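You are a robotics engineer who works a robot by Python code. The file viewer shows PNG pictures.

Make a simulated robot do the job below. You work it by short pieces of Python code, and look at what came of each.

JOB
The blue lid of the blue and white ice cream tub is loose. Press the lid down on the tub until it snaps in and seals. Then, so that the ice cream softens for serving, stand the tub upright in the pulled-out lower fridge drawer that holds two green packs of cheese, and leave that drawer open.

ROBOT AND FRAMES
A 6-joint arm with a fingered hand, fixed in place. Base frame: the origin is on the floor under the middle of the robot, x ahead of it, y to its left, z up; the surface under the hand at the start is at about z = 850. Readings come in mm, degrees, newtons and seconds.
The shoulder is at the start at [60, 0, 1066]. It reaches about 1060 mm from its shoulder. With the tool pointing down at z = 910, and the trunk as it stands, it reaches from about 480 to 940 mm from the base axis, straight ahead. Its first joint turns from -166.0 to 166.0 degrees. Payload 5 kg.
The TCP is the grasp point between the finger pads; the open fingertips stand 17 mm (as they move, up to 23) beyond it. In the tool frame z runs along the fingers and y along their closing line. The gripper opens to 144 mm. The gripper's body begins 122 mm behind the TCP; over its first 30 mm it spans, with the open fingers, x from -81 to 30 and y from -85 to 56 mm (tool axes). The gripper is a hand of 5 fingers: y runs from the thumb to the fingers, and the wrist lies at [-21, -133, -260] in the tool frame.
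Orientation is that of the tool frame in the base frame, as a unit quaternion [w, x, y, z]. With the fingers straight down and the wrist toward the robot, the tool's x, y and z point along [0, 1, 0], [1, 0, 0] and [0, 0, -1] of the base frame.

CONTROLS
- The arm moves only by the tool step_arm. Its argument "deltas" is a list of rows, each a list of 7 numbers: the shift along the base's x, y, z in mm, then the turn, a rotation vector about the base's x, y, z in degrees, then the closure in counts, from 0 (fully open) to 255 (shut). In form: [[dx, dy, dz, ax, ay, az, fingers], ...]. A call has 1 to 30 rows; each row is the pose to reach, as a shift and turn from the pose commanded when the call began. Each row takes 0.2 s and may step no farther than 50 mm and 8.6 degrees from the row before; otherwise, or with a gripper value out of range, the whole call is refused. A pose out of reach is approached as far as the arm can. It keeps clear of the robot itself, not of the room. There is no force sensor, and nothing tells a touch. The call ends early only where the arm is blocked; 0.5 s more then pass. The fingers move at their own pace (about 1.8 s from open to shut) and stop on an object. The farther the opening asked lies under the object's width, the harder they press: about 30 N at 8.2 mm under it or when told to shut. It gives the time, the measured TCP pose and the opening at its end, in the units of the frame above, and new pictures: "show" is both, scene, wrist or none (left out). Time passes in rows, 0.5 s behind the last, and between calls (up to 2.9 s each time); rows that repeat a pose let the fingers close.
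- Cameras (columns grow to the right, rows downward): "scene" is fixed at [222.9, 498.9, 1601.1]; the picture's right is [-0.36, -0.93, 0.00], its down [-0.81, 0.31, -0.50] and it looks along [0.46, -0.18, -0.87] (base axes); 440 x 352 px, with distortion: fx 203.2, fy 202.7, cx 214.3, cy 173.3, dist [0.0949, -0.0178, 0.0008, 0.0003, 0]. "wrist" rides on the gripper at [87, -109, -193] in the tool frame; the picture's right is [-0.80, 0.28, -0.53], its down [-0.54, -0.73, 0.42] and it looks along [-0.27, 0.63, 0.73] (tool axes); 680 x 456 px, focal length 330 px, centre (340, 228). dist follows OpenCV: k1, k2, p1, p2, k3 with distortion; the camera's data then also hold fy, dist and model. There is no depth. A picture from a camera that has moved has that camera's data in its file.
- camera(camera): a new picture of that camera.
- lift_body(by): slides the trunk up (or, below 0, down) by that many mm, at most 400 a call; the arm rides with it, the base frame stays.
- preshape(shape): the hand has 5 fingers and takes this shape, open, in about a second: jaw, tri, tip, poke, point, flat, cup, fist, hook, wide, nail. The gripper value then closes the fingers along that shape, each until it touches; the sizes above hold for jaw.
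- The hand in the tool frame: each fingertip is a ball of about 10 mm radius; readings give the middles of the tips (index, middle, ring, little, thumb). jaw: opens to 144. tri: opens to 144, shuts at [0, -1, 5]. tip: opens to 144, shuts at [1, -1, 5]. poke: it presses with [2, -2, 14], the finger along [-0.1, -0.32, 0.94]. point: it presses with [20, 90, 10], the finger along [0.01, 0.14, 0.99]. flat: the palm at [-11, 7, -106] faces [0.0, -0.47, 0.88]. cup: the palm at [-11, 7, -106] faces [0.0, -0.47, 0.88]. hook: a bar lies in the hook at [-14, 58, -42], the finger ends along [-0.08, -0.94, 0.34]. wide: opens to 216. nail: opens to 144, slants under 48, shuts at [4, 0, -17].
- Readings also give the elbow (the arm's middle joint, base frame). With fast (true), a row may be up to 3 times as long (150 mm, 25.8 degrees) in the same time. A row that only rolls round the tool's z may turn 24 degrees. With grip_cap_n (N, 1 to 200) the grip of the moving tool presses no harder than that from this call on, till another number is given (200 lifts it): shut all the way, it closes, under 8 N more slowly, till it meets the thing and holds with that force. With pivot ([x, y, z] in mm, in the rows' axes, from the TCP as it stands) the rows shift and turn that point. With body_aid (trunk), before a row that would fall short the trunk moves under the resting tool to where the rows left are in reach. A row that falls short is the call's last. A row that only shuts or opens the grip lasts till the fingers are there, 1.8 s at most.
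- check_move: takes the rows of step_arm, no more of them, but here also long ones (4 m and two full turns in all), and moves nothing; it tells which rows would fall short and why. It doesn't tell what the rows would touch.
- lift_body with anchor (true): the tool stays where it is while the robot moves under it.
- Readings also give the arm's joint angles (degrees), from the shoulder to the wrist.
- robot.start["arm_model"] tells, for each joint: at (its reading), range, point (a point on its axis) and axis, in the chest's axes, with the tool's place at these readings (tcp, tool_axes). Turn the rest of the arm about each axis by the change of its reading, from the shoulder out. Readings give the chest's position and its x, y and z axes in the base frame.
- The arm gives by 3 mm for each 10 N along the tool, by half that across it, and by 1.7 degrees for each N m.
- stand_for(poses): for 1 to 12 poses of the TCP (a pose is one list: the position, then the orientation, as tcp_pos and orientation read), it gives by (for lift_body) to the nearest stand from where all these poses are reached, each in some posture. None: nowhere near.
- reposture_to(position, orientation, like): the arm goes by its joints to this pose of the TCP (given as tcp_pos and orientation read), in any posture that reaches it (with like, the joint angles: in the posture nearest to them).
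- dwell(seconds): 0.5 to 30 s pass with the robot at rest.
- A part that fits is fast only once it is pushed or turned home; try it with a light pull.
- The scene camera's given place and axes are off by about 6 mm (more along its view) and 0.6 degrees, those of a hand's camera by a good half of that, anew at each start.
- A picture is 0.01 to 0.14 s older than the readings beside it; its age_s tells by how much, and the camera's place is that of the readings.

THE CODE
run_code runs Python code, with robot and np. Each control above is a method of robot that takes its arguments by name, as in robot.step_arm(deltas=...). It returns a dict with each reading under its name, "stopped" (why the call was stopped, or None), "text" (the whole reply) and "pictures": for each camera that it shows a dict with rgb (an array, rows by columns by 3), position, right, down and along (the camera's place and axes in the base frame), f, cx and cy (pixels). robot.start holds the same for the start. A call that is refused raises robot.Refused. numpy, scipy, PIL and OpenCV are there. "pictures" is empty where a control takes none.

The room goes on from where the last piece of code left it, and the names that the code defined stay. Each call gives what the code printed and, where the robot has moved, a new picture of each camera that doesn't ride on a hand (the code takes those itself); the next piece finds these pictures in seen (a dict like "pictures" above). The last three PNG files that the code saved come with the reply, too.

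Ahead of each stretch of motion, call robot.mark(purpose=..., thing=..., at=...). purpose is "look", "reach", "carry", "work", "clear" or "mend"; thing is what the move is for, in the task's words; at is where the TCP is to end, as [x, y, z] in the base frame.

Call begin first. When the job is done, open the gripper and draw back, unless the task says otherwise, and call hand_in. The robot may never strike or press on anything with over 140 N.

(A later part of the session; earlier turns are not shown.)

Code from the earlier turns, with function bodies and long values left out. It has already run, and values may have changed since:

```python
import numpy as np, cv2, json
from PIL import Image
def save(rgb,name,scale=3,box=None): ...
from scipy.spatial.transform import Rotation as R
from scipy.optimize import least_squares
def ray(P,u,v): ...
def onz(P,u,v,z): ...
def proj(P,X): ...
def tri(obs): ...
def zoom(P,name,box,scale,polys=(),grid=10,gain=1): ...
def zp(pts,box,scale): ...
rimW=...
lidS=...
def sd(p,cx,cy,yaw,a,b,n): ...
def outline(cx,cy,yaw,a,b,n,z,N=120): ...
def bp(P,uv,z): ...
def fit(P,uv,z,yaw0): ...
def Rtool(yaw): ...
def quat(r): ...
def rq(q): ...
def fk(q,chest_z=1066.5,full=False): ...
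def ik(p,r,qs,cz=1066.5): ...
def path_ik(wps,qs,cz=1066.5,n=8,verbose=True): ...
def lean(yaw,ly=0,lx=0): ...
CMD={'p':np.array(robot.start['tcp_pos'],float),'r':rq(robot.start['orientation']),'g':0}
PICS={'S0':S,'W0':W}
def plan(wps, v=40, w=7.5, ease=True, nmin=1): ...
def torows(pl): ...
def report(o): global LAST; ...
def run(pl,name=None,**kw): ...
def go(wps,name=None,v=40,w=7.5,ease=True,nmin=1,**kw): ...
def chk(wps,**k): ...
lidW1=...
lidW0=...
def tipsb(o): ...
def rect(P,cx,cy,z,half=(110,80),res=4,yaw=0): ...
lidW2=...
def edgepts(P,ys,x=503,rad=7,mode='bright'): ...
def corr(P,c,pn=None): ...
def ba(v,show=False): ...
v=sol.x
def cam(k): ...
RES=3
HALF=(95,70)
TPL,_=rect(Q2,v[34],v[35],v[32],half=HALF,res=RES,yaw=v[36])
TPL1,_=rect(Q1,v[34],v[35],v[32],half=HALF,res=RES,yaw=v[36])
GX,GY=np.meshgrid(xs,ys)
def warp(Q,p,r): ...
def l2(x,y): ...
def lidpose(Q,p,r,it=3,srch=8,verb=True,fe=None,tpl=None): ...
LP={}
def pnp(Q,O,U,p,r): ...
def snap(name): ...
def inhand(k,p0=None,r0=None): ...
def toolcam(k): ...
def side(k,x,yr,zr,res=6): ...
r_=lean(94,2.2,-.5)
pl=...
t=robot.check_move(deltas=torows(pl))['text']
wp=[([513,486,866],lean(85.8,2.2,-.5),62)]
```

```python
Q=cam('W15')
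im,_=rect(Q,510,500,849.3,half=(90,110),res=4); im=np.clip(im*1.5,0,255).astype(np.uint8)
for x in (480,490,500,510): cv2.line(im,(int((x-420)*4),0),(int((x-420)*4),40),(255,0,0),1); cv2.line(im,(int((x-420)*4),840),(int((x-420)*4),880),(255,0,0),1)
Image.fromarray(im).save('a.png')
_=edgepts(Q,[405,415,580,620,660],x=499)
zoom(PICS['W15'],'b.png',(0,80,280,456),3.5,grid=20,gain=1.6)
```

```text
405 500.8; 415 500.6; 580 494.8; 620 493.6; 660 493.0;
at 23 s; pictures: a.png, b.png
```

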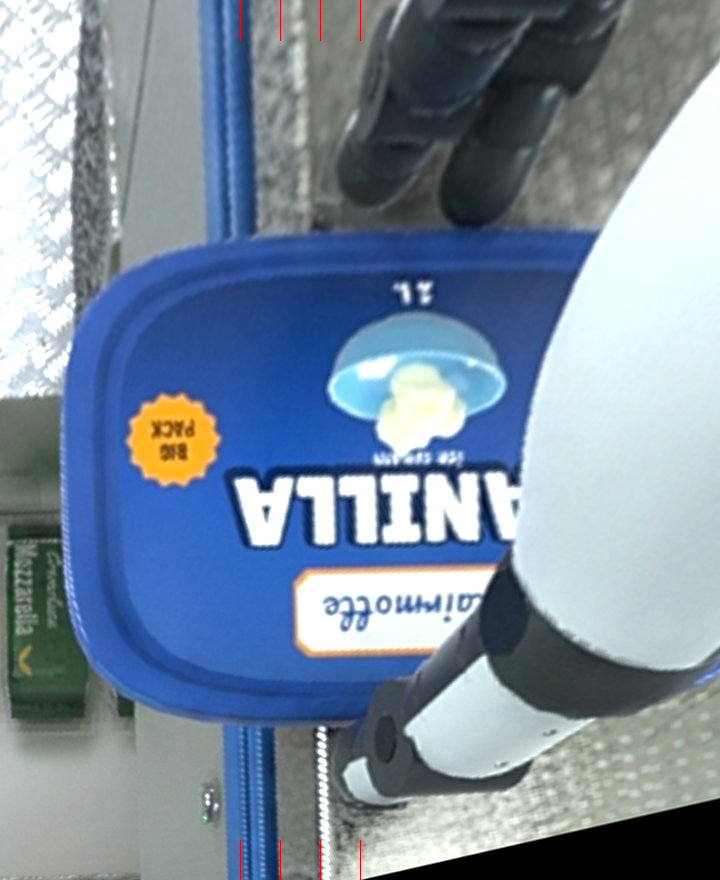

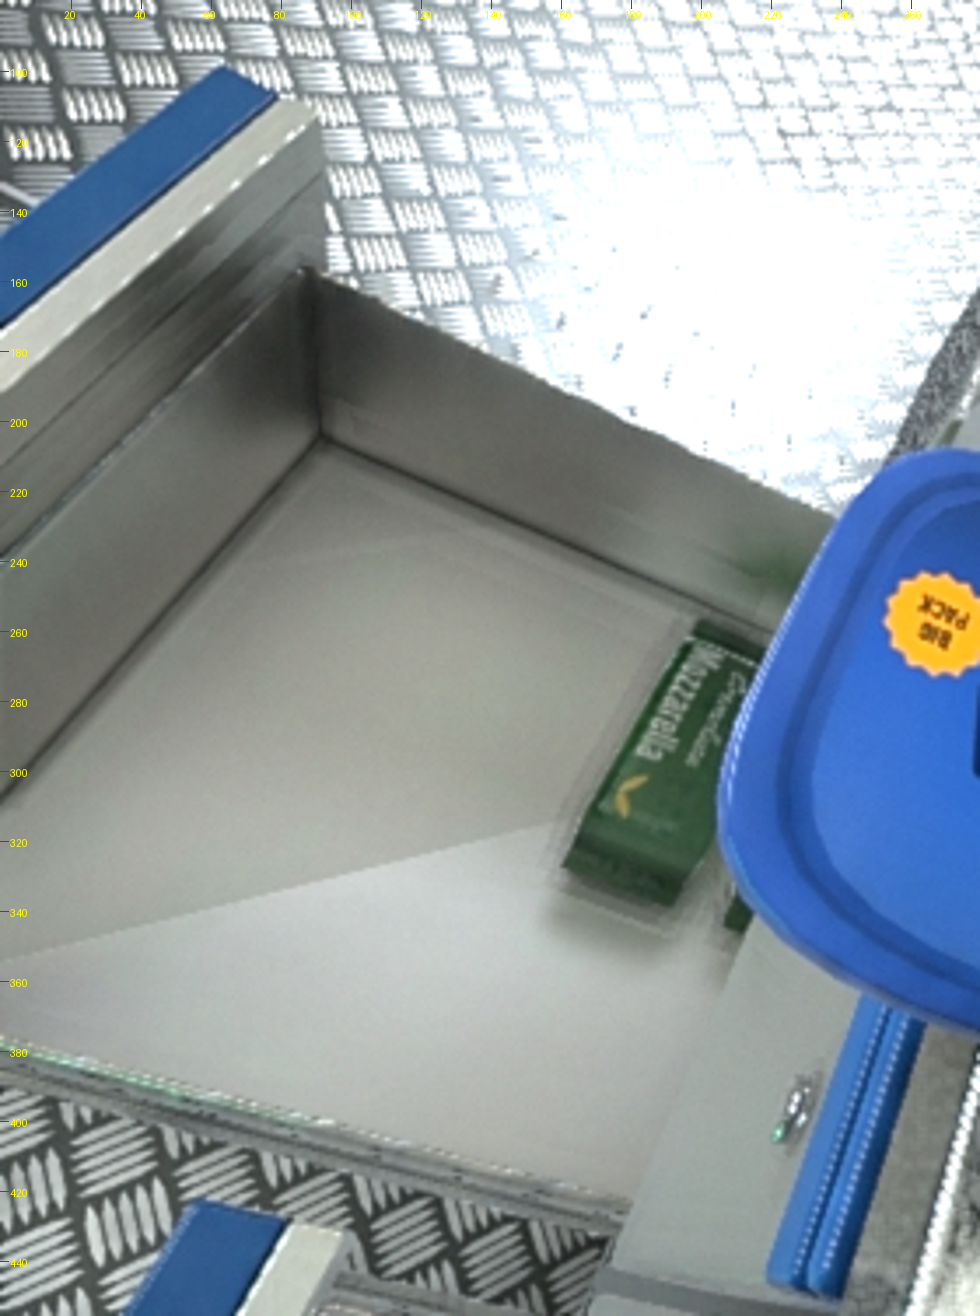

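```python
r0=CMD['r']; r_=lean(91.3,1.8,-.7)
pl=[([506,486,866],r0,62),([506,486,866],r0,12),([494,487,868],lean(88.5,2,-.6),12),([476,488.5,867],r_,12),([472,489,862],r_,14),([472,489,857.3],r_,18)]
pl=[(np.array(a,float),b,c) for a,b,c in pl]
t=robot.check_move(deltas=torows(pl))['text']; print(t)
if t.startswith('every'):
    run(pl,'16')
    zoom(PICS['W16'],'a.png',(170,170,430,456),4,grid=20,gain=1.3)
    _=inhand('W16',LP['W15'][0]-[7,0,0],LP['W15'][1])
```

```text
every row is in reach
fingertips at the last pose, as now bent (base frame): [[457.0, 563.0, 850.0], [482.0, 560.0, 850.0], [511.0, 481.0, 945.0], [527.0, 481.0, 953.0], [474.0, 421.0, 850.0]]
t 25.8 stopped None tcp [470.6, 489.8, 855.2] err [-1.4  0.8 -2.1] rot err [0.1 0.  0.4] w 133.1 q [-38.5, 30.9, 0.0, 96.1, 37.5, 47.9, -100.4] chest [1.3, 1.8, 1046.2]
 tips tool [[11.5, 77.0, 5.2], [-12.1, 77.1, 4.2], [-35.1, -10.2, -79.1], [-51.4, -10.6, -88.1], [-0.1, -78.6, 4.1]]
 tips base [[456.7, 566.5, 851.5], [480.3, 567.3, 851.7], [508.5, 479.6, 933.0], [525.1, 479.6, 941.5], [472.9, 411.3, 850.0]]
lid [512.4 487.9 855.5] rpy [0.4 0.9 2. ] n 2 rms 0.0
tips in lid frame [[-52.9, 80.4, -5.4], [-29.3, 80.4, -4.8], [-5.4, -7.6, 77.5], [11.0, -8.1, 86.2], [-42.1, -75.2, -5.6]]
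lid in tool [-41.7  -3.1  -1.6] [-0.4 -0.9  0.3]
at 26 s; pictures: scene, a.png
```

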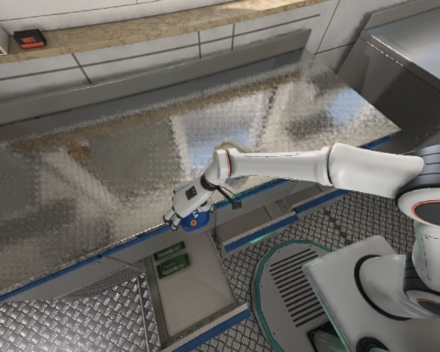

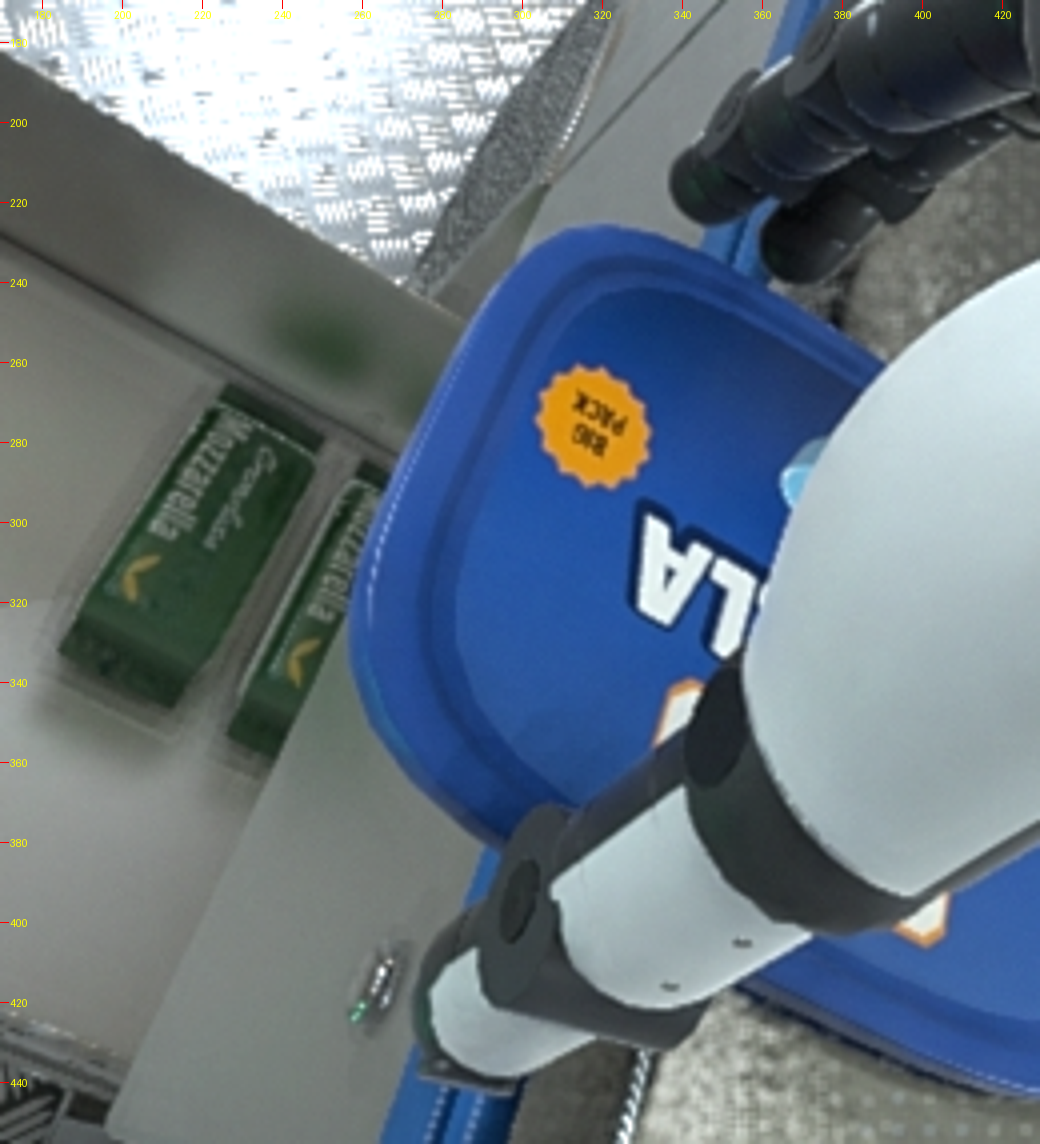

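```python
robot.mark(purpose='reach',thing='blue lid',at=[473,487,857])
r_=lean(91.3,1.8,-.5)
pl=[([474,487,859],r_,40),([474,487,859.3],r_,72),([474,487,859.3],r_,72),([474,487,859.3],r_,72)]
pl=[(np.array(a,float),b,c) for a,b,c in pl]
run(pl,'17',grip_cap_n=8)
zoom(PICS['W17'],'a.png',(230,170,490,456),4,grid=20,gain=1.3)
```

```text
t 27.5 stopped None tcp [473.0, 487.4, 857.5] err [-1.   0.4 -1.8] rot err [0.3 0.  0.3] w 113.1 q [-38.1, 30.6, 0.0, 96.1, 37.2, 48.4, -100.6] chest [1.3, 1.7, 1046.2]
 tips tool [[12.7, 63.9, 5.8], [-11.7, 67.0, 5.2], [-35.3, -8.3, -89.9], [-52.5, -8.8, -97.6], [-0.4, -67.6, 4.4]]
 tips base [[458.4, 551.0, 853.0], [482.7, 554.8, 852.9], [511.4, 478.9, 946.1], [528.8, 478.8, 953.2], [475.1, 419.9, 852.1]]
at 27 s; pictures: scene, a.png
```

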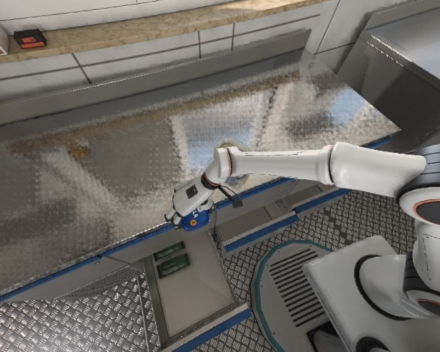

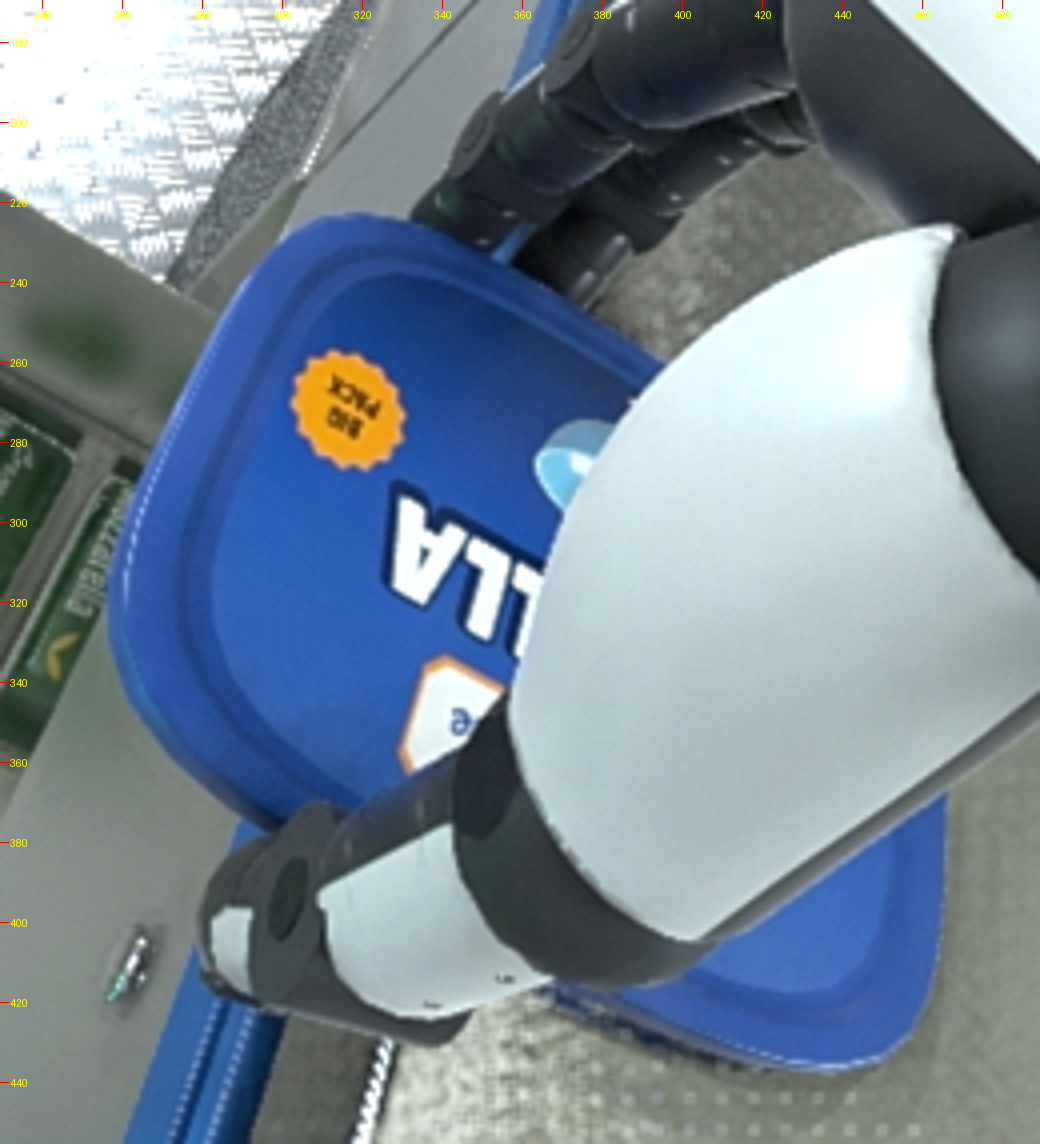

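```python
robot.mark(purpose='carry',thing='blue lid',at=[610,235,940])
pl=[([474,487,864],r_,72),([478,486,873],r_,72),([492,482,886],lean(93,1.8,-.5),72),([514,474,900],lean(95.5,1.8,-.5),72),([528,466,908],lean(97,1.8,-.5),72)]
pl=[(np.array(a,float),b,c) for a,b,c in pl]
run(pl,'18')
zoom(PICS['W18'],'a.png',(240,200,490,456),5,grid=20,gain=1.3)
```

```text
t 29.6 stopped None tcp [526.7, 467.3, 906.5] err [-1.3  1.3 -1.5] rot err [-0.3  0.1 -0. ] w 113.1 q [-33.1, 33.7, 0.0, 83.3, 25.6, 64.2, -103.8] chest [1.4, 1.7, 1046.2]
 tips tool [[12.7, 63.9, 5.8], [-11.7, 67.0, 5.2], [-34.8, -7.1, -93.4], [-51.6, -7.1, -99.7], [-0.4, -67.6, 4.4]]
 tips base [[506.1, 529.2, 901.4], [530.0, 535.2, 901.2], [565.3, 464.5, 998.6], [582.1, 466.5, 1004.4], [535.2, 400.3, 901.8]]
at 30 s; pictures: scene, a.png
```

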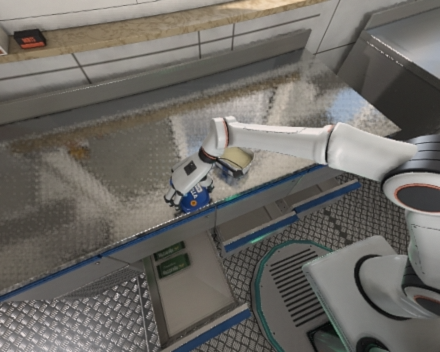

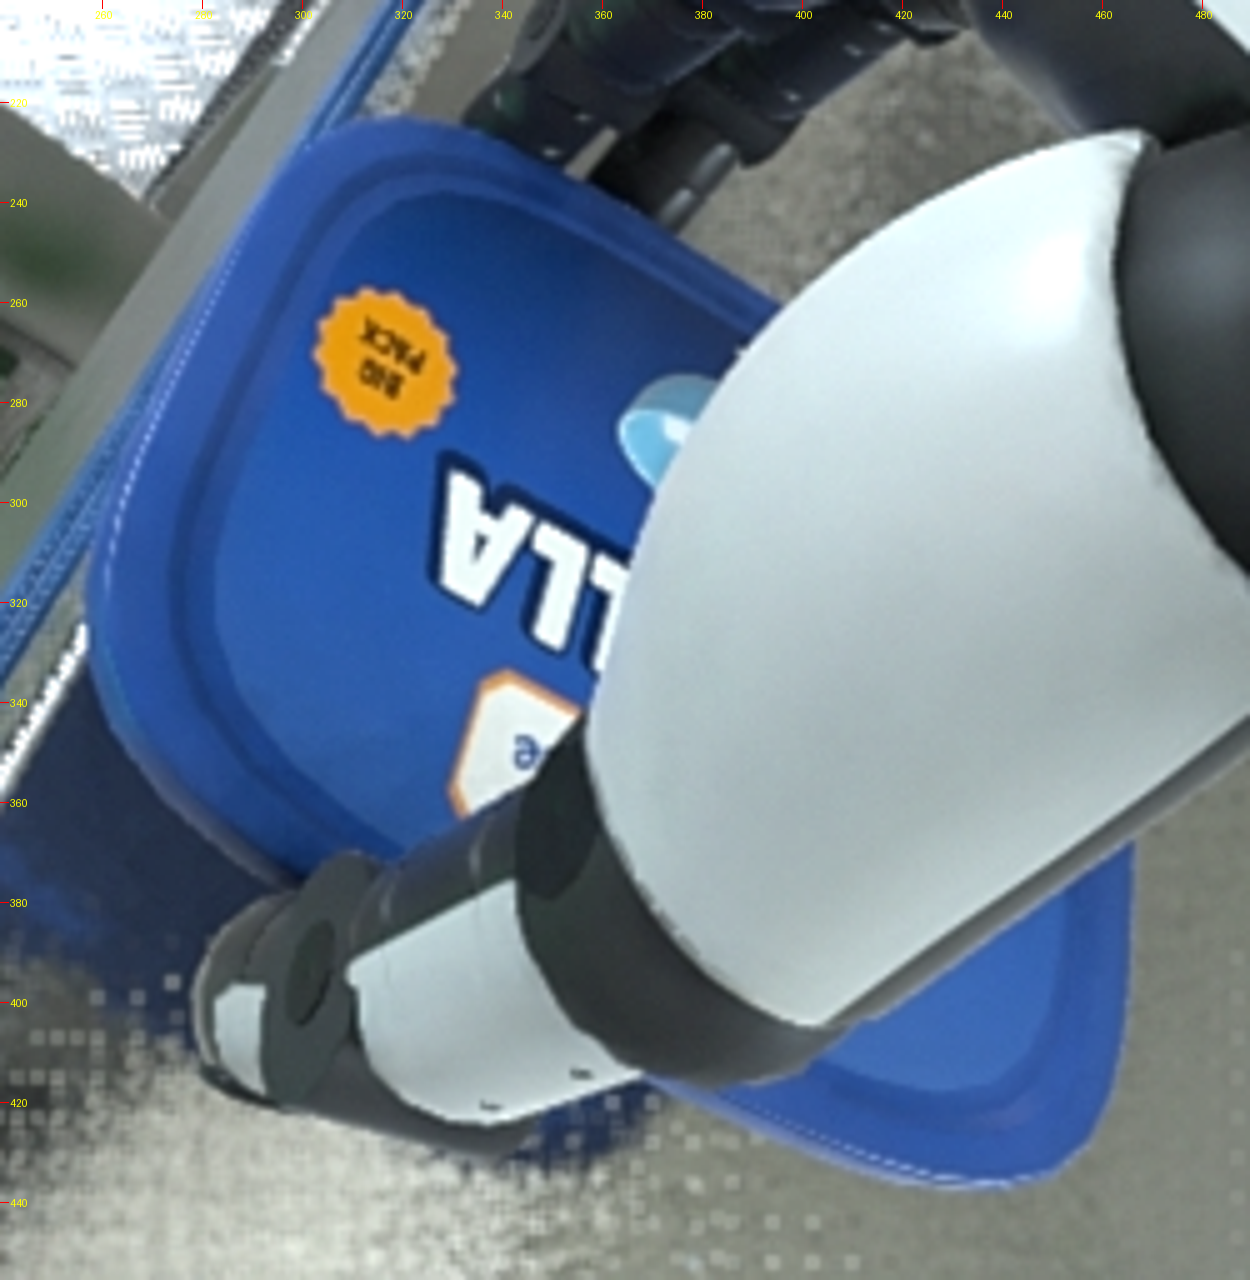

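```python
def drawol(im,a,b,n,col=(255,0,0),c=(0,0)):
    im=im.copy()
    for x,y,_ in outline(c[0],c[1],0,a,b,n,0,140): cv2.circle(im,(int(round((x+HALF[0])*RES)),int(round((HALF[1]-y)*RES))),1,col,-1)
    return im
def norm(im):
    g=np.asarray(im).astype(np.float32); g=np.log(g+15); g=g.mean(2)+0*g[...,0]
    return cv2.GaussianBlur(g,(0,0),1.5)-cv2.GaussianBlur(g,(0,0),8)
# hand mask in the wrist picture (fixed while the grip stays)
hm=np.zeros((456,680),np.uint8)
cv2.fillPoly(hm,[np.array(zp([(1150,100),(1000,140),(860,210),(720,335),(625,490),(570,690),(500,775),(400,845),(340,835),(270,880),(185,920),(170,1100),(480,1175),(640,1095),(760,1100),(900,1030),(1260,760),(1400,700),(1400,100)],(240,200),5),np.int32)],255)
Tn=norm(TPL); Tn1=norm(TPL1)
inside=sd(np.stack([GX.ravel(),GY.ravel()],1),0,0,0,83,56.5,3.8).reshape(GX.shape)<0
def dense(Q,p,r):
    im,uv=warp(Q,p,r); vis=cv2.remap(hm,uv[...,0],uv[...,1],cv2.INTER_NEAREST)==0; vis=cv2.erode(vis.astype(np.uint8),np.ones((15,15)))>0
    mA=vis&inside&(GX<-5); mB=vis&inside&(GX>15)&(GY<0)
    def f(w):
        g=norm(warp(Q,p+w[:3],R.from_rotvec(w[3:]/100)*r)[0]); return np.r_[(g-Tn)[mA],.7*(g-Tn1)[mB]]
    s=least_squares(f,np.zeros(6),diff_step=None,jac=lambda w:np.stack([(f(w+.25*e)-f(w-.25*e))/.5 for e in np.eye(6)],1),max_nfev=15)
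    return p+s.x[:3],R.from_rotvec(s.x[3:]/100)*r
Qt=toolcam('W18'); ry=R.from_euler('y',180,degrees=True)
p,r=lidpose(Qt,np.array([-40,-1,1.]),ry,fe=[(-58,10),(-35,-6),(-28,-8),(-30,-28),(-27,20),(-62,14),(-54,6)])
p,r=dense(Qt,p,r); print(p,(ry.inv()*r).as_euler('xyz',degrees=True))
IH=(p,r); print('tips in lid',r.inv().apply(np.array(LAST['fingertips'])-p)[[0,1,4]])
a=drawol(warp(Qt,p,r)[0],86.2,59.6,3.72); b=drawol(warp(cam('W7'),*LP['W7'])[0],86.2,59.6,3.72); c=drawol(TPL1,86.2,59.6,3.72); d=drawol(warp(cam('W3'),*LP['W3'])[0],86.2,59.6,3.72)
save(np.clip(np.vstack([np.hstack([a,b]),np.hstack([c,d])])*1.3,0,255),'a.png',1.5)
```

```text
lid [-39.4   0.2  -2.3] rpy [ 178.7    3.3 -179.7] n 7 rms 0.06
[-39.2   0.2  -2.4] [-1.  -2.8  0. ]
tips in lid [[-52.2  63.9  -4.6]
 [-27.8  66.9  -5.1]
 [-39.2 -67.6  -6.1]]
at 30 s; pictures: a.png
```

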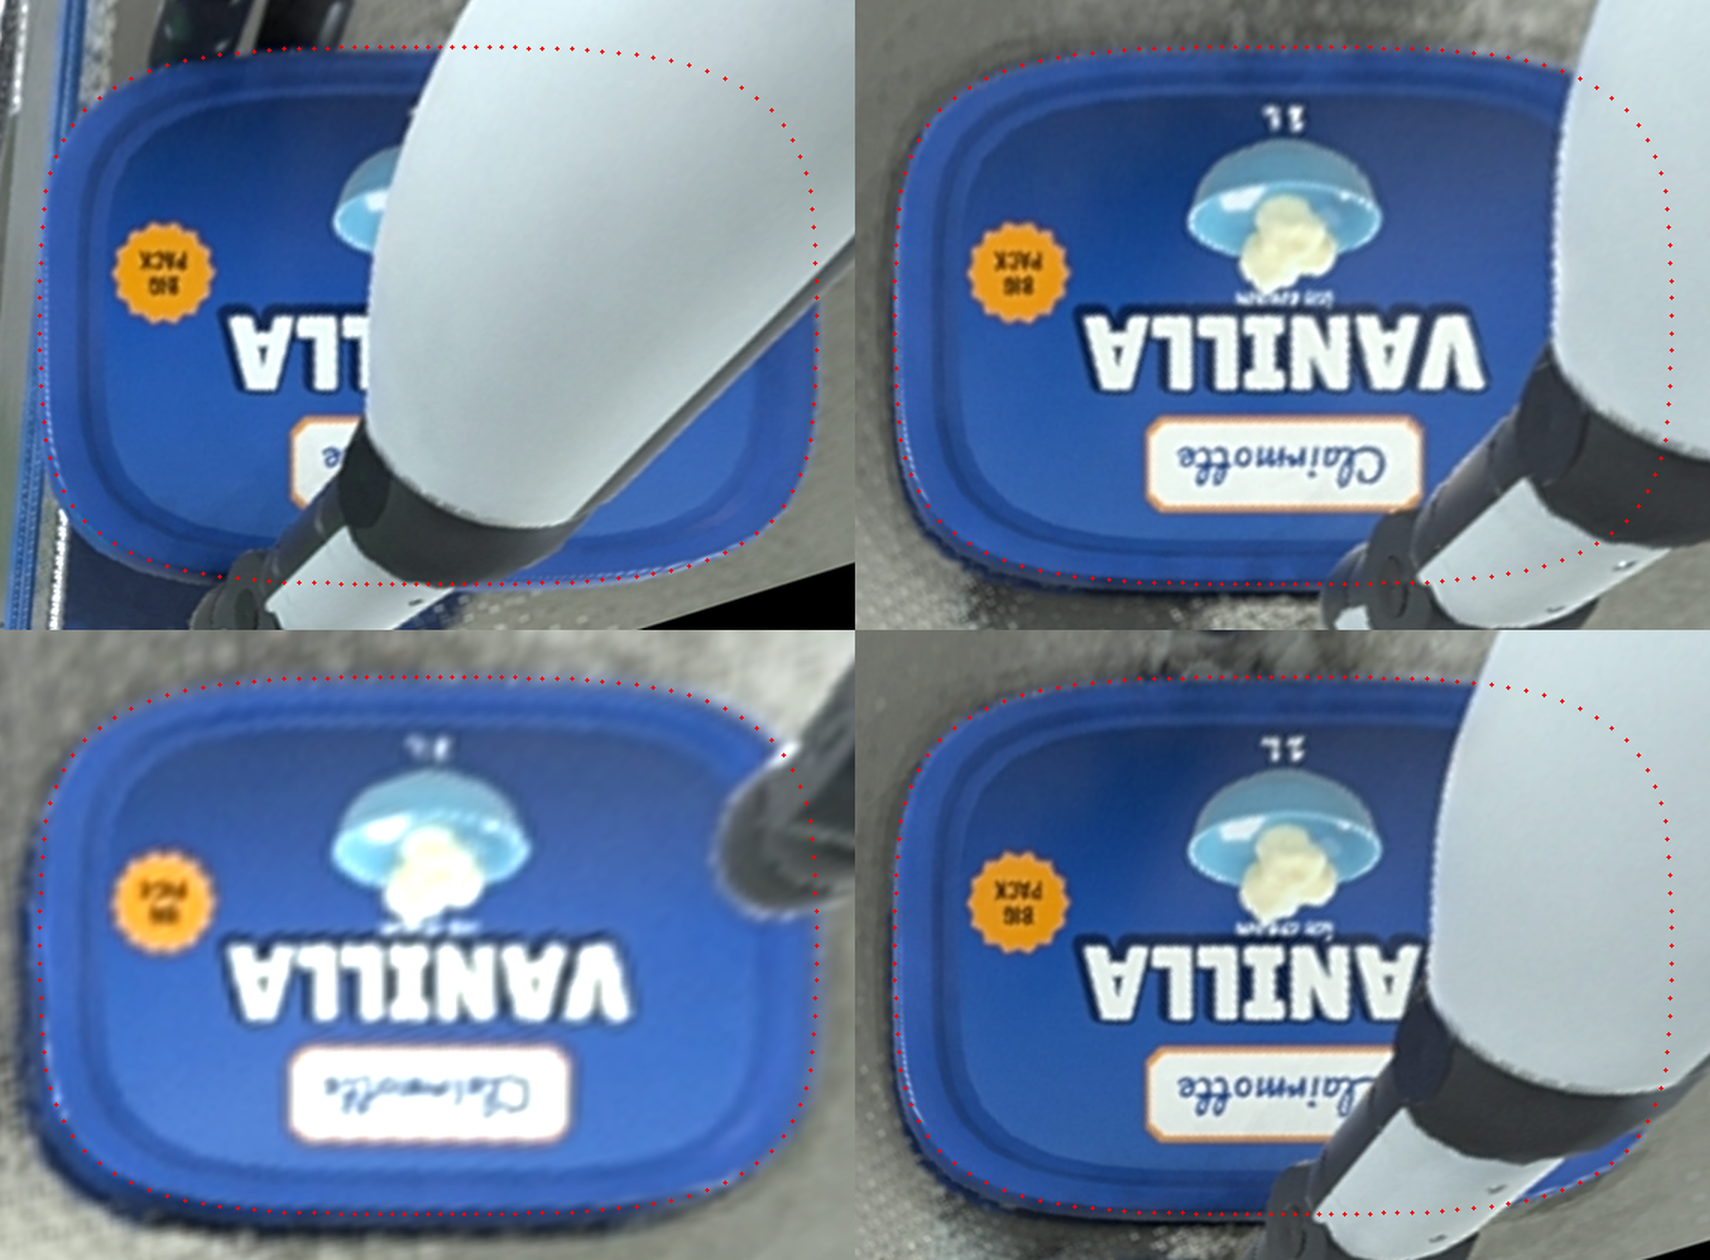

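```python
LC=np.array([.8,-.8,0])
def toolfor(c,yaw,ih=None):
    ih=ih or IH
    rl=R.from_euler('z',yaw,degrees=True); rt=rl*ih[1].inv()
    return np.array(c,float)-rl.apply(LC)-rt.apply(ih[0]),rt
pa,ra=toolfor([615,385,985],17); pb,rb=toolfor([645,255,988],30.1)
wp=[(pa,ra,72),(pb,rb,72)]; print(pa,pb)
t=robot.check_move(deltas=torows(plan(wp,v=35)))['text']; print(t)
print(robot.check_move(deltas=torows([(pa,ra,72),(pb,rb,72),(pb-[0,0,60],rb,72)]))['text'])
if t.startswith('every'):
    go(wp,'19',v=35)
    save(PICS['W19']['rgb'],'w.png',2)
```

```text
[576.4 373.9 984.5] [610.  235.5 987.5]
every row is in reach
fingertips at the last pose, as now bent (base frame): [[566.0, 285.0, 982.0], [586.0, 300.0, 981.0], [648.0, 248.0, 1077.0], [663.0, 257.0, 1083.0], [643.0, 177.0, 981.0]]
every row is in reach
fingertips at the last pose, as now bent (base frame): [[566.0, 285.0, 922.0], [586.0, 300.0, 921.0], [648.0, 248.0, 1017.0], [663.0, 257.0, 1023.0], [643.0, 177.0, 921.0]]
t 32.0 stopped None tcp [610.8, 235.5, 986.1] err [ 0.8  0.  -1.4] rot err [ 0.3  0.1 -0.1] w 113.1 q [-11.5, 38.7, 0.0, 64.2, -2.3, 113.8, -148.3] chest [1.3, 1.5, 1045.7]
 tips tool [[12.7, 63.9, 5.8], [-11.7, 67.0, 5.2], [-34.8, -7.1, -93.4], [-51.6, -7.1, -99.7], [-0.4, -67.6, 4.4]]
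 tips base [[567.6, 284.5, 982.4], [587.2, 299.3, 981.9], [649.4, 247.1, 1077.5], [664.2, 255.5, 1083.0], [644.7, 177.1, 980.1]]
at 32 s; pictures: scene, w.png
```

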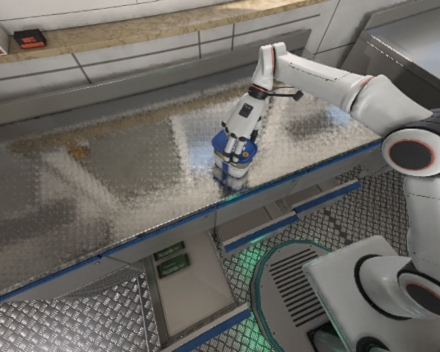

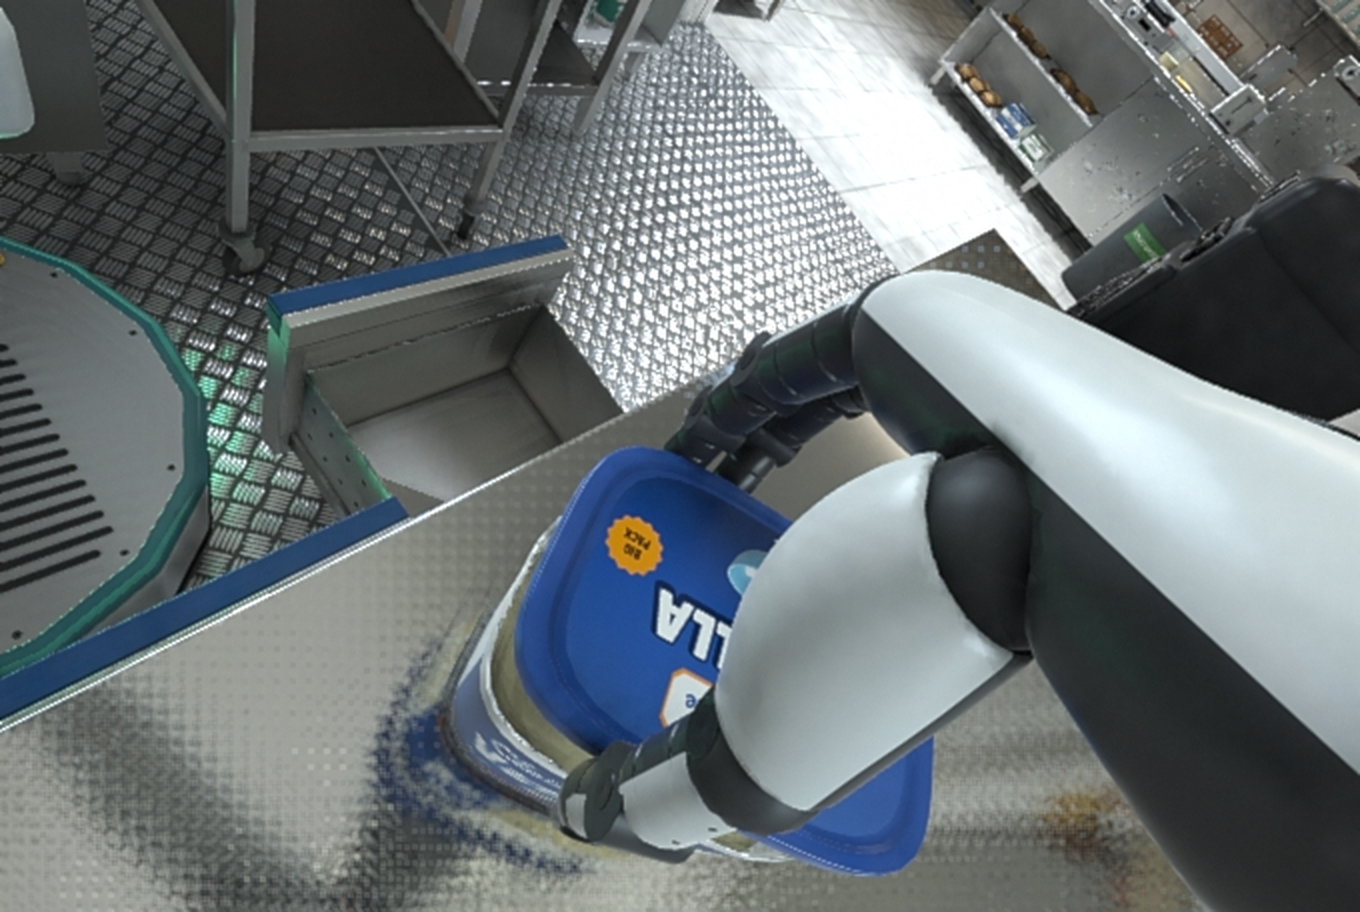

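```python
Q=cam('W19')
zoom(PICS['W19'],'a.png',(210,245,330,425),7,grid=10,gain=1.2)
zoom(PICS['W19'],'b.png',(330,390,430,450),10,grid=10,gain=1.2)
p,r=dense(toolcam('W19'),*IH); print(p,(ry.inv()*r).as_euler('xyz',degrees=True))
zoom(Q,'c.png',(200,210,480,450),4.5,polys=[(outline(*v[40:46],v[33],160),'red')],grid=20,gain=1.2)
```

```text
[-38.5   1.7  -2.8] [-1.2 -2.7 -0. ]
at 32 s; pictures: a.png, b.png, c.png
```

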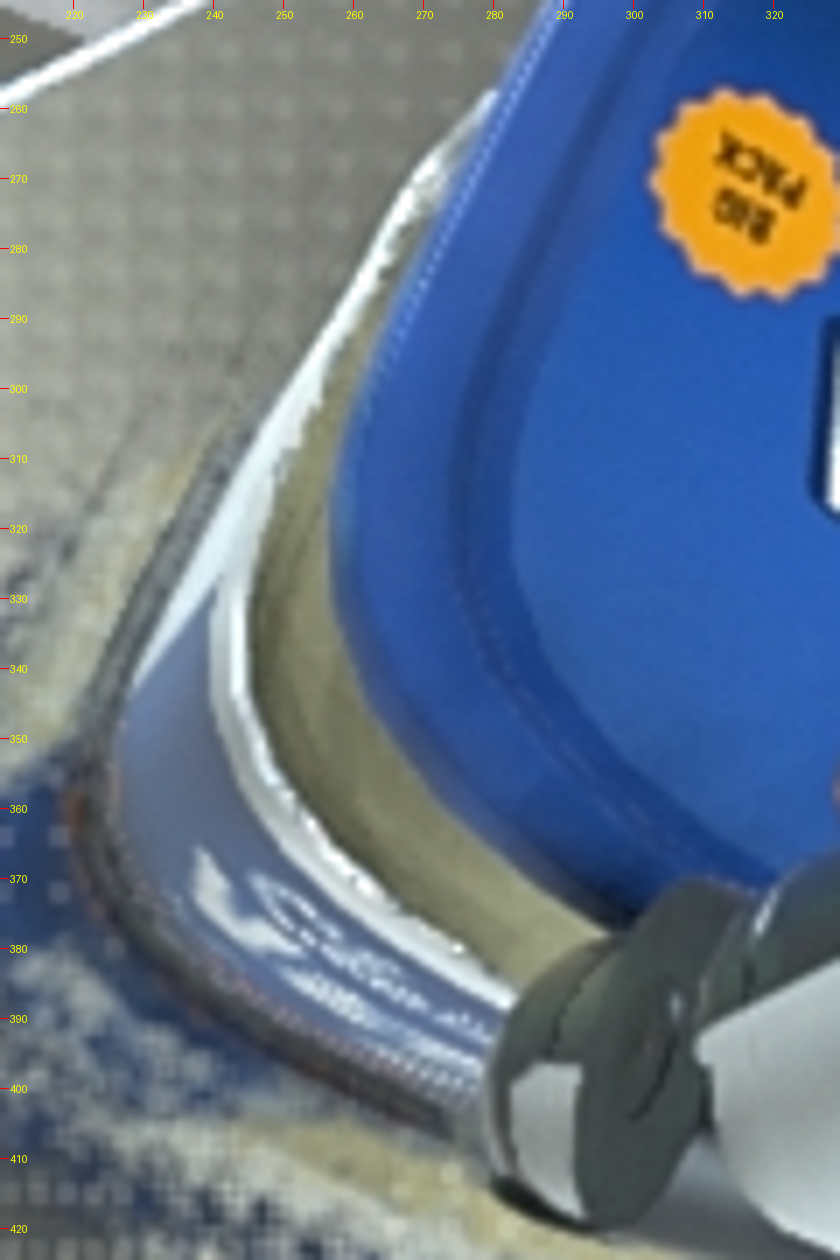

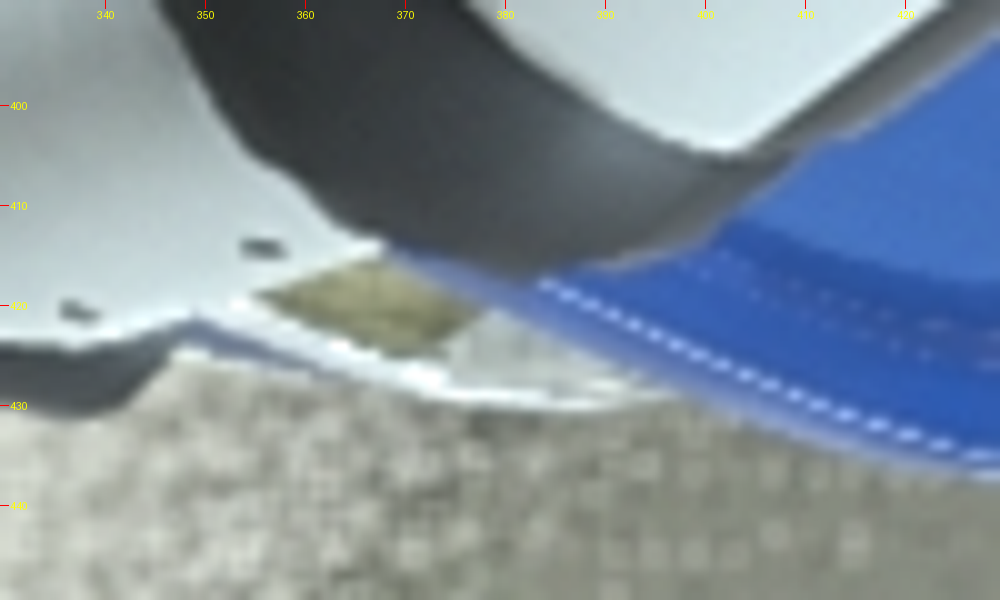

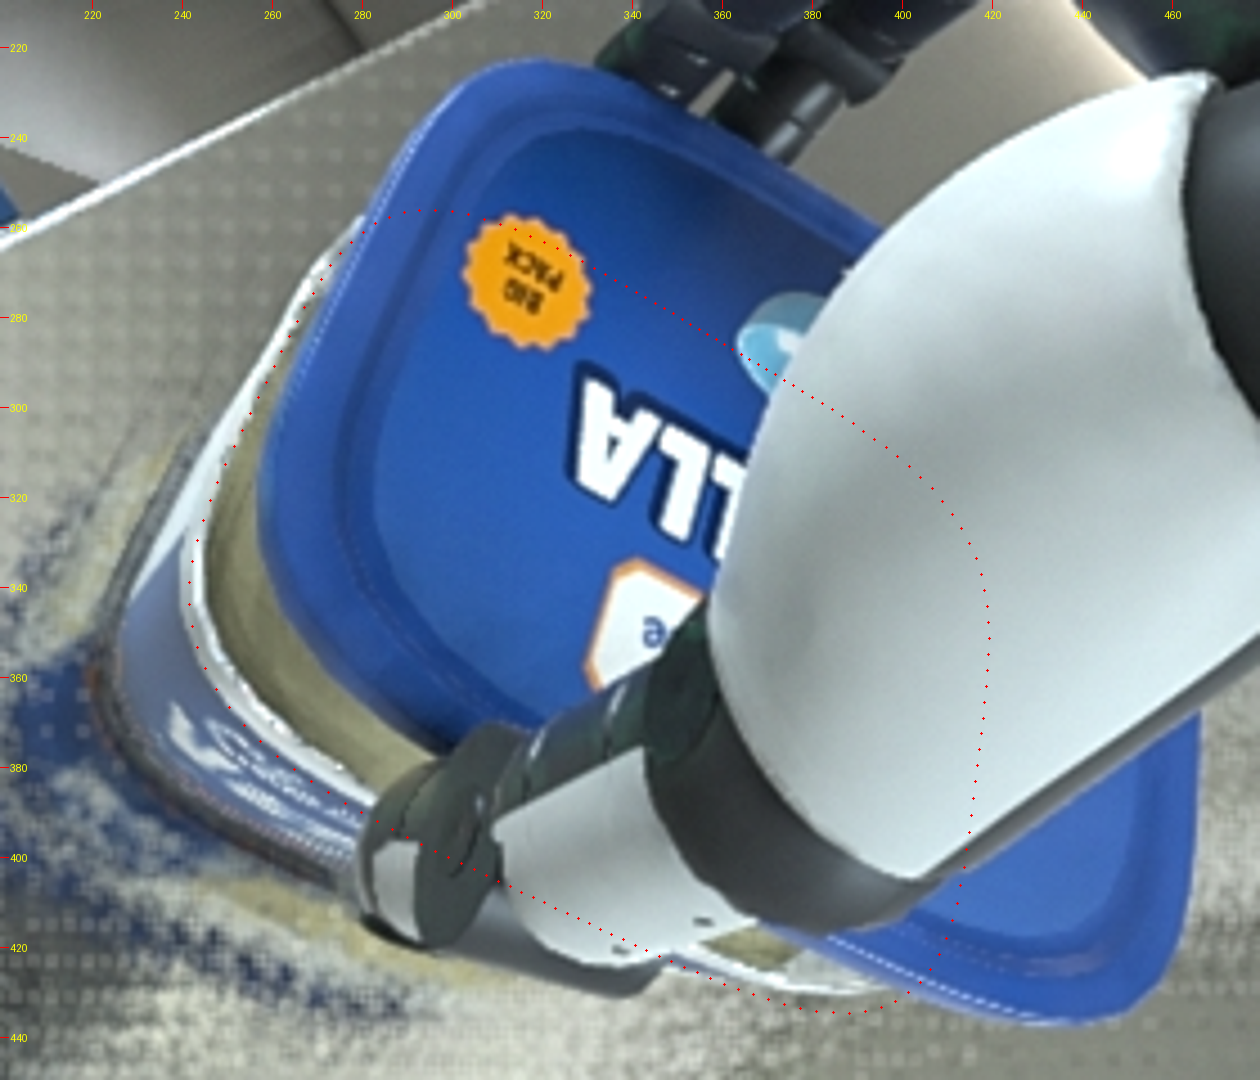

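```python
rim19=np.vstack([zp([(495,90),(440,145),(400,200),(365,265),(325,345),(232,620),(236,700),(262,765),(305,825),(370,895)],(210,245),7),zp([(660,398),(600,408),(540,408),(470,400),(420,388)],(330,390),10),
   zp([(400,260),(365,320),(325,390),(285,465),(262,540),(248,620),(252,690),(275,755),(320,820),(385,890),(450,945),(515,992)],(210,245),7),zp([(250,295),(320,330),(400,362)],(330,390),10)])
in19=np.r_[np.zeros(15),np.ones(15)]; in0=np.zeros(len(rimW)); in0[13:19]=1
e19=edgepts(cam('W19'),[200,280,360,440,520],x=502,rad=9); e15=edgepts(cam('W15'),[405,415,580,620],x=499)
def ba2(u,show=False):
    w=u[:48]; pn19=u[48:54]; th=u[54]; pn15=u[55:61]
    cw=w[:6]; zc,zr=w[30],w[33]; T=w[40:46]; e0,e1=w[46:48]
    r=ba(w); n0=33+len(lidW0)+len(lidW1)+len(lidW2)+len(lidS)
    r[n0:n0+len(rimW)]=(sd(bp(corr(PICS['W0'],cw,w[12:18]),rimW,zr),*T)+th*in0)/.8
    Q=corr(PICS['W19'],cw,pn19); Q15=corr(PICS['W15'],cw,pn15)
    a=(sd(bp(Q,rim19,zr),*T)+th*in19)/.5
    e=np.concatenate([(lambda p:(p[:,0]-e0-e1*(p[:,1]-400)/100))(bp(q,ee,zc))/.8 for q,ee in((Q,e19),(Q15,e15))])
    if show: print(r[:33],r[n0:n0+len(rimW)],a,e,sep='\n')
    return np.r_[r,a,e,pn19[:3]/.7,pn19[3:]/.12,pn15[:3]/.7,pn15[3:]/.12,(th-1.6)/.5]
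sol=least_squares(ba2,np.r_[v,np.zeros(6),1.6,np.zeros(6)]); u=sol.x; sdv=np.sqrt(np.diag(np.linalg.inv(sol.jac.T@sol.jac))); ba2(u,True)
np.set_printoptions(precision=2)
for n,a,b in(('cw',0,6),('cs',6,12),('z',30,34),('lid',34,40),('tub',40,46),('edge',46,48),('pn19',48,55)): print(n,u[a:b],'+-',sdv[a:b])
np.set_printoptions(precision=1)
Qn=corr(PICS['W19'],u[:6],u[48:54]); rt=rq(LAST['orientation'])
pl_,rl_=dense(Qn,rt.apply(IH[0])+LAST['tcp_pos'],rt*IH[1]); print('lid centre',pl_+rl_.apply(LC),rl_.as_euler('xyz',degrees=True))
for z in (924,928,932,936):
    Qc=cam('W19'); s=least_squares(lambda q:sd(bp(Qc,rim19,z),*q,u[43],u[44],4)+u[54]*in19,[645,255,30]); print(z,s.x,np.std(s.fun).round(2))
for k in('W17','W18','W19'): print(toolcam(k)['position'])
```

```text
200 509.2; 280 506.4; 360 503.8; 440 497.4; 520 493.0; 
405 500.8; 415 500.6; 580 494.8; 620 493.6; 
[ 1.1  0.1  0.   0.6 -1.4  1.1 -0.9  0.3  1.7 -0.2  0.   0.9  0.1  0.  -0.2  0.   0.4  0.2 -0.4 -0.5  0.2 -0.5  0.2  0.1  0.3 -0.3  0.7 -0.1  0.2 -0.  -0.5
  0.1  1. ]
[ 0.3  0.3 -0.4 -0.2 -0.1  0.1  0.  -0.4  0.  -0.7 -0.1  0.5 -0.1 -0.2 -0.9  0.1  0.5  1.1  1.5 -0.1 -0.8 -1.7 -1.3 -0.3  0.3  0.6  0.8]
[ 0.6  0.6  1.4  1.3  1.  -0.3  0.1 -0.4 -1.1 -0.7  0.  -0.2 -0.1  0.2  0.3 -2.1 -1.2 -0.3  0.6 -0.3 -0.4 -0.2 -0.4 -0.8 -0.1  1.   2.1 -0.4  0.4  0.9]
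[ 0.4  1.1  2.1 -1.7 -2.9 -0.4 -0.2 -0.1  0.2]
cw [ 2.34  0.21  0.04  0.15 -0.35  0.28] +- [0.78 0.93 1.64 0.13 0.11 0.12]
cs [-4.24  1.42  7.63 -0.09  0.    0.37] +- [2.97 3.51 3.14 0.21 0.23 0.2 ]
z [848.57 857.73 857.67 937.07] +- [1.89 2.08 2.28 2.  ]
lid [689.88 589.77  -0.1   86.34  59.54   3.72] +- [0.97 0.94 0.33 0.46 0.34 0.08]
tub [642.37 254.59  29.49  81.82  56.2    3.77] +- [0.69 0.6  0.24 0.44 0.28 0.07]
edge [501.4   -3.42] +- [0.52 0.22]
pn19 [ 0.08 -0.02 -0.57 -0.06 -0.06 -0.24  1.6 ] +- [0.65 0.66 0.61 0.12 0.12 0.1  0.18]
lid centre [644.2 254.8 987.3] [-0.1 -0.1 29.6]
924 [642.9 259.8  28.4] 0.98
928 [642.7 258.7  28.8] 0.74
932 [642.6 257.7  29.2] 0.59
936 [642.5 256.6  29.7] 0.54
[  86.7 -108.3 -192. ]
[  87.1 -109.8 -192. ]
[  87.8 -107.8 -193. ]
at 32 s; pictures: none, as the robot has not moved
```

```python
CW=u[:6].copy(); CS=u[6:12].copy(); TUB=u[40:46].copy(); ZR=u[33]; ZC=u[30]
pc=CMD['p']+[-1.8,-.2,0]; rc=R.from_euler('xyz',[.1,.1,-.1],degrees=True)*CMD['r']
run([(pc-[0,0,d],rc,72) for d in (10,24,35,41,44.5)],'20')
def rel(k):
    o=PICS[k]['read']; Q=cam(k); rt=rq(o['orientation']); p,r=dense(Q,rt.apply(IH[0])+o['tcp_pos'],rt*IH[1]); LP[k]=(p,r)
    print('lid centre',p+r.apply(LC),r.as_euler('xyz',degrees=True))
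    p,r=dense(toolcam('W18')|{'rgb':Q['rgb']},*IH); print('in hand',p,(ry.inv()*r).as_euler('xyz',degrees=True))
rel('W18'); rel('W20')
zoom(cam('W20'),'a.png',(200,200,480,456),4.5,polys=[(outline(*TUB,ZR,160),'red')],grid=20,gain=1.2)
zoom(PICS['S20'],'b.png',(195,110,275,200),10)
```

```text
t 33.3 stopped None tcp [608.3, 235.7, 942.6] err [ 0.1  0.4 -0.4] rot err [ 0.   0.4 -0.1] w 112.4 q [-11.6, 40.1, 0.0, 68.4, 0.8, 107.5, -148.1] chest [1.3, 1.5, 1045.7]
 tips tool [[12.7, 63.9, 5.8], [-11.7, 67.0, 5.2], [-35.6, -6.0, -93.2], [-51.5, -6.9, -101.0], [1.3, -68.0, 4.5]]
 tips base [[565.1, 284.7, 939.0], [584.8, 299.6, 938.3], [647.7, 249.0, 1033.5], [662.3, 256.2, 1040.4], [640.8, 176.1, 936.6]]
lid centre [565.8 470.9 908.4] [-0.9 -1.   6.9]
in hand [-38.3  -0.4  -3.2] [-1.1 -2.9 -0.1]
lid centre [642.8 254.3 942. ] [ 0.   0.6 29.5]
in hand [-38.7  -0.3  -2.7] [-1.1 -2.3 -0.3]
at 33 s; pictures: scene, a.png, b.png
```

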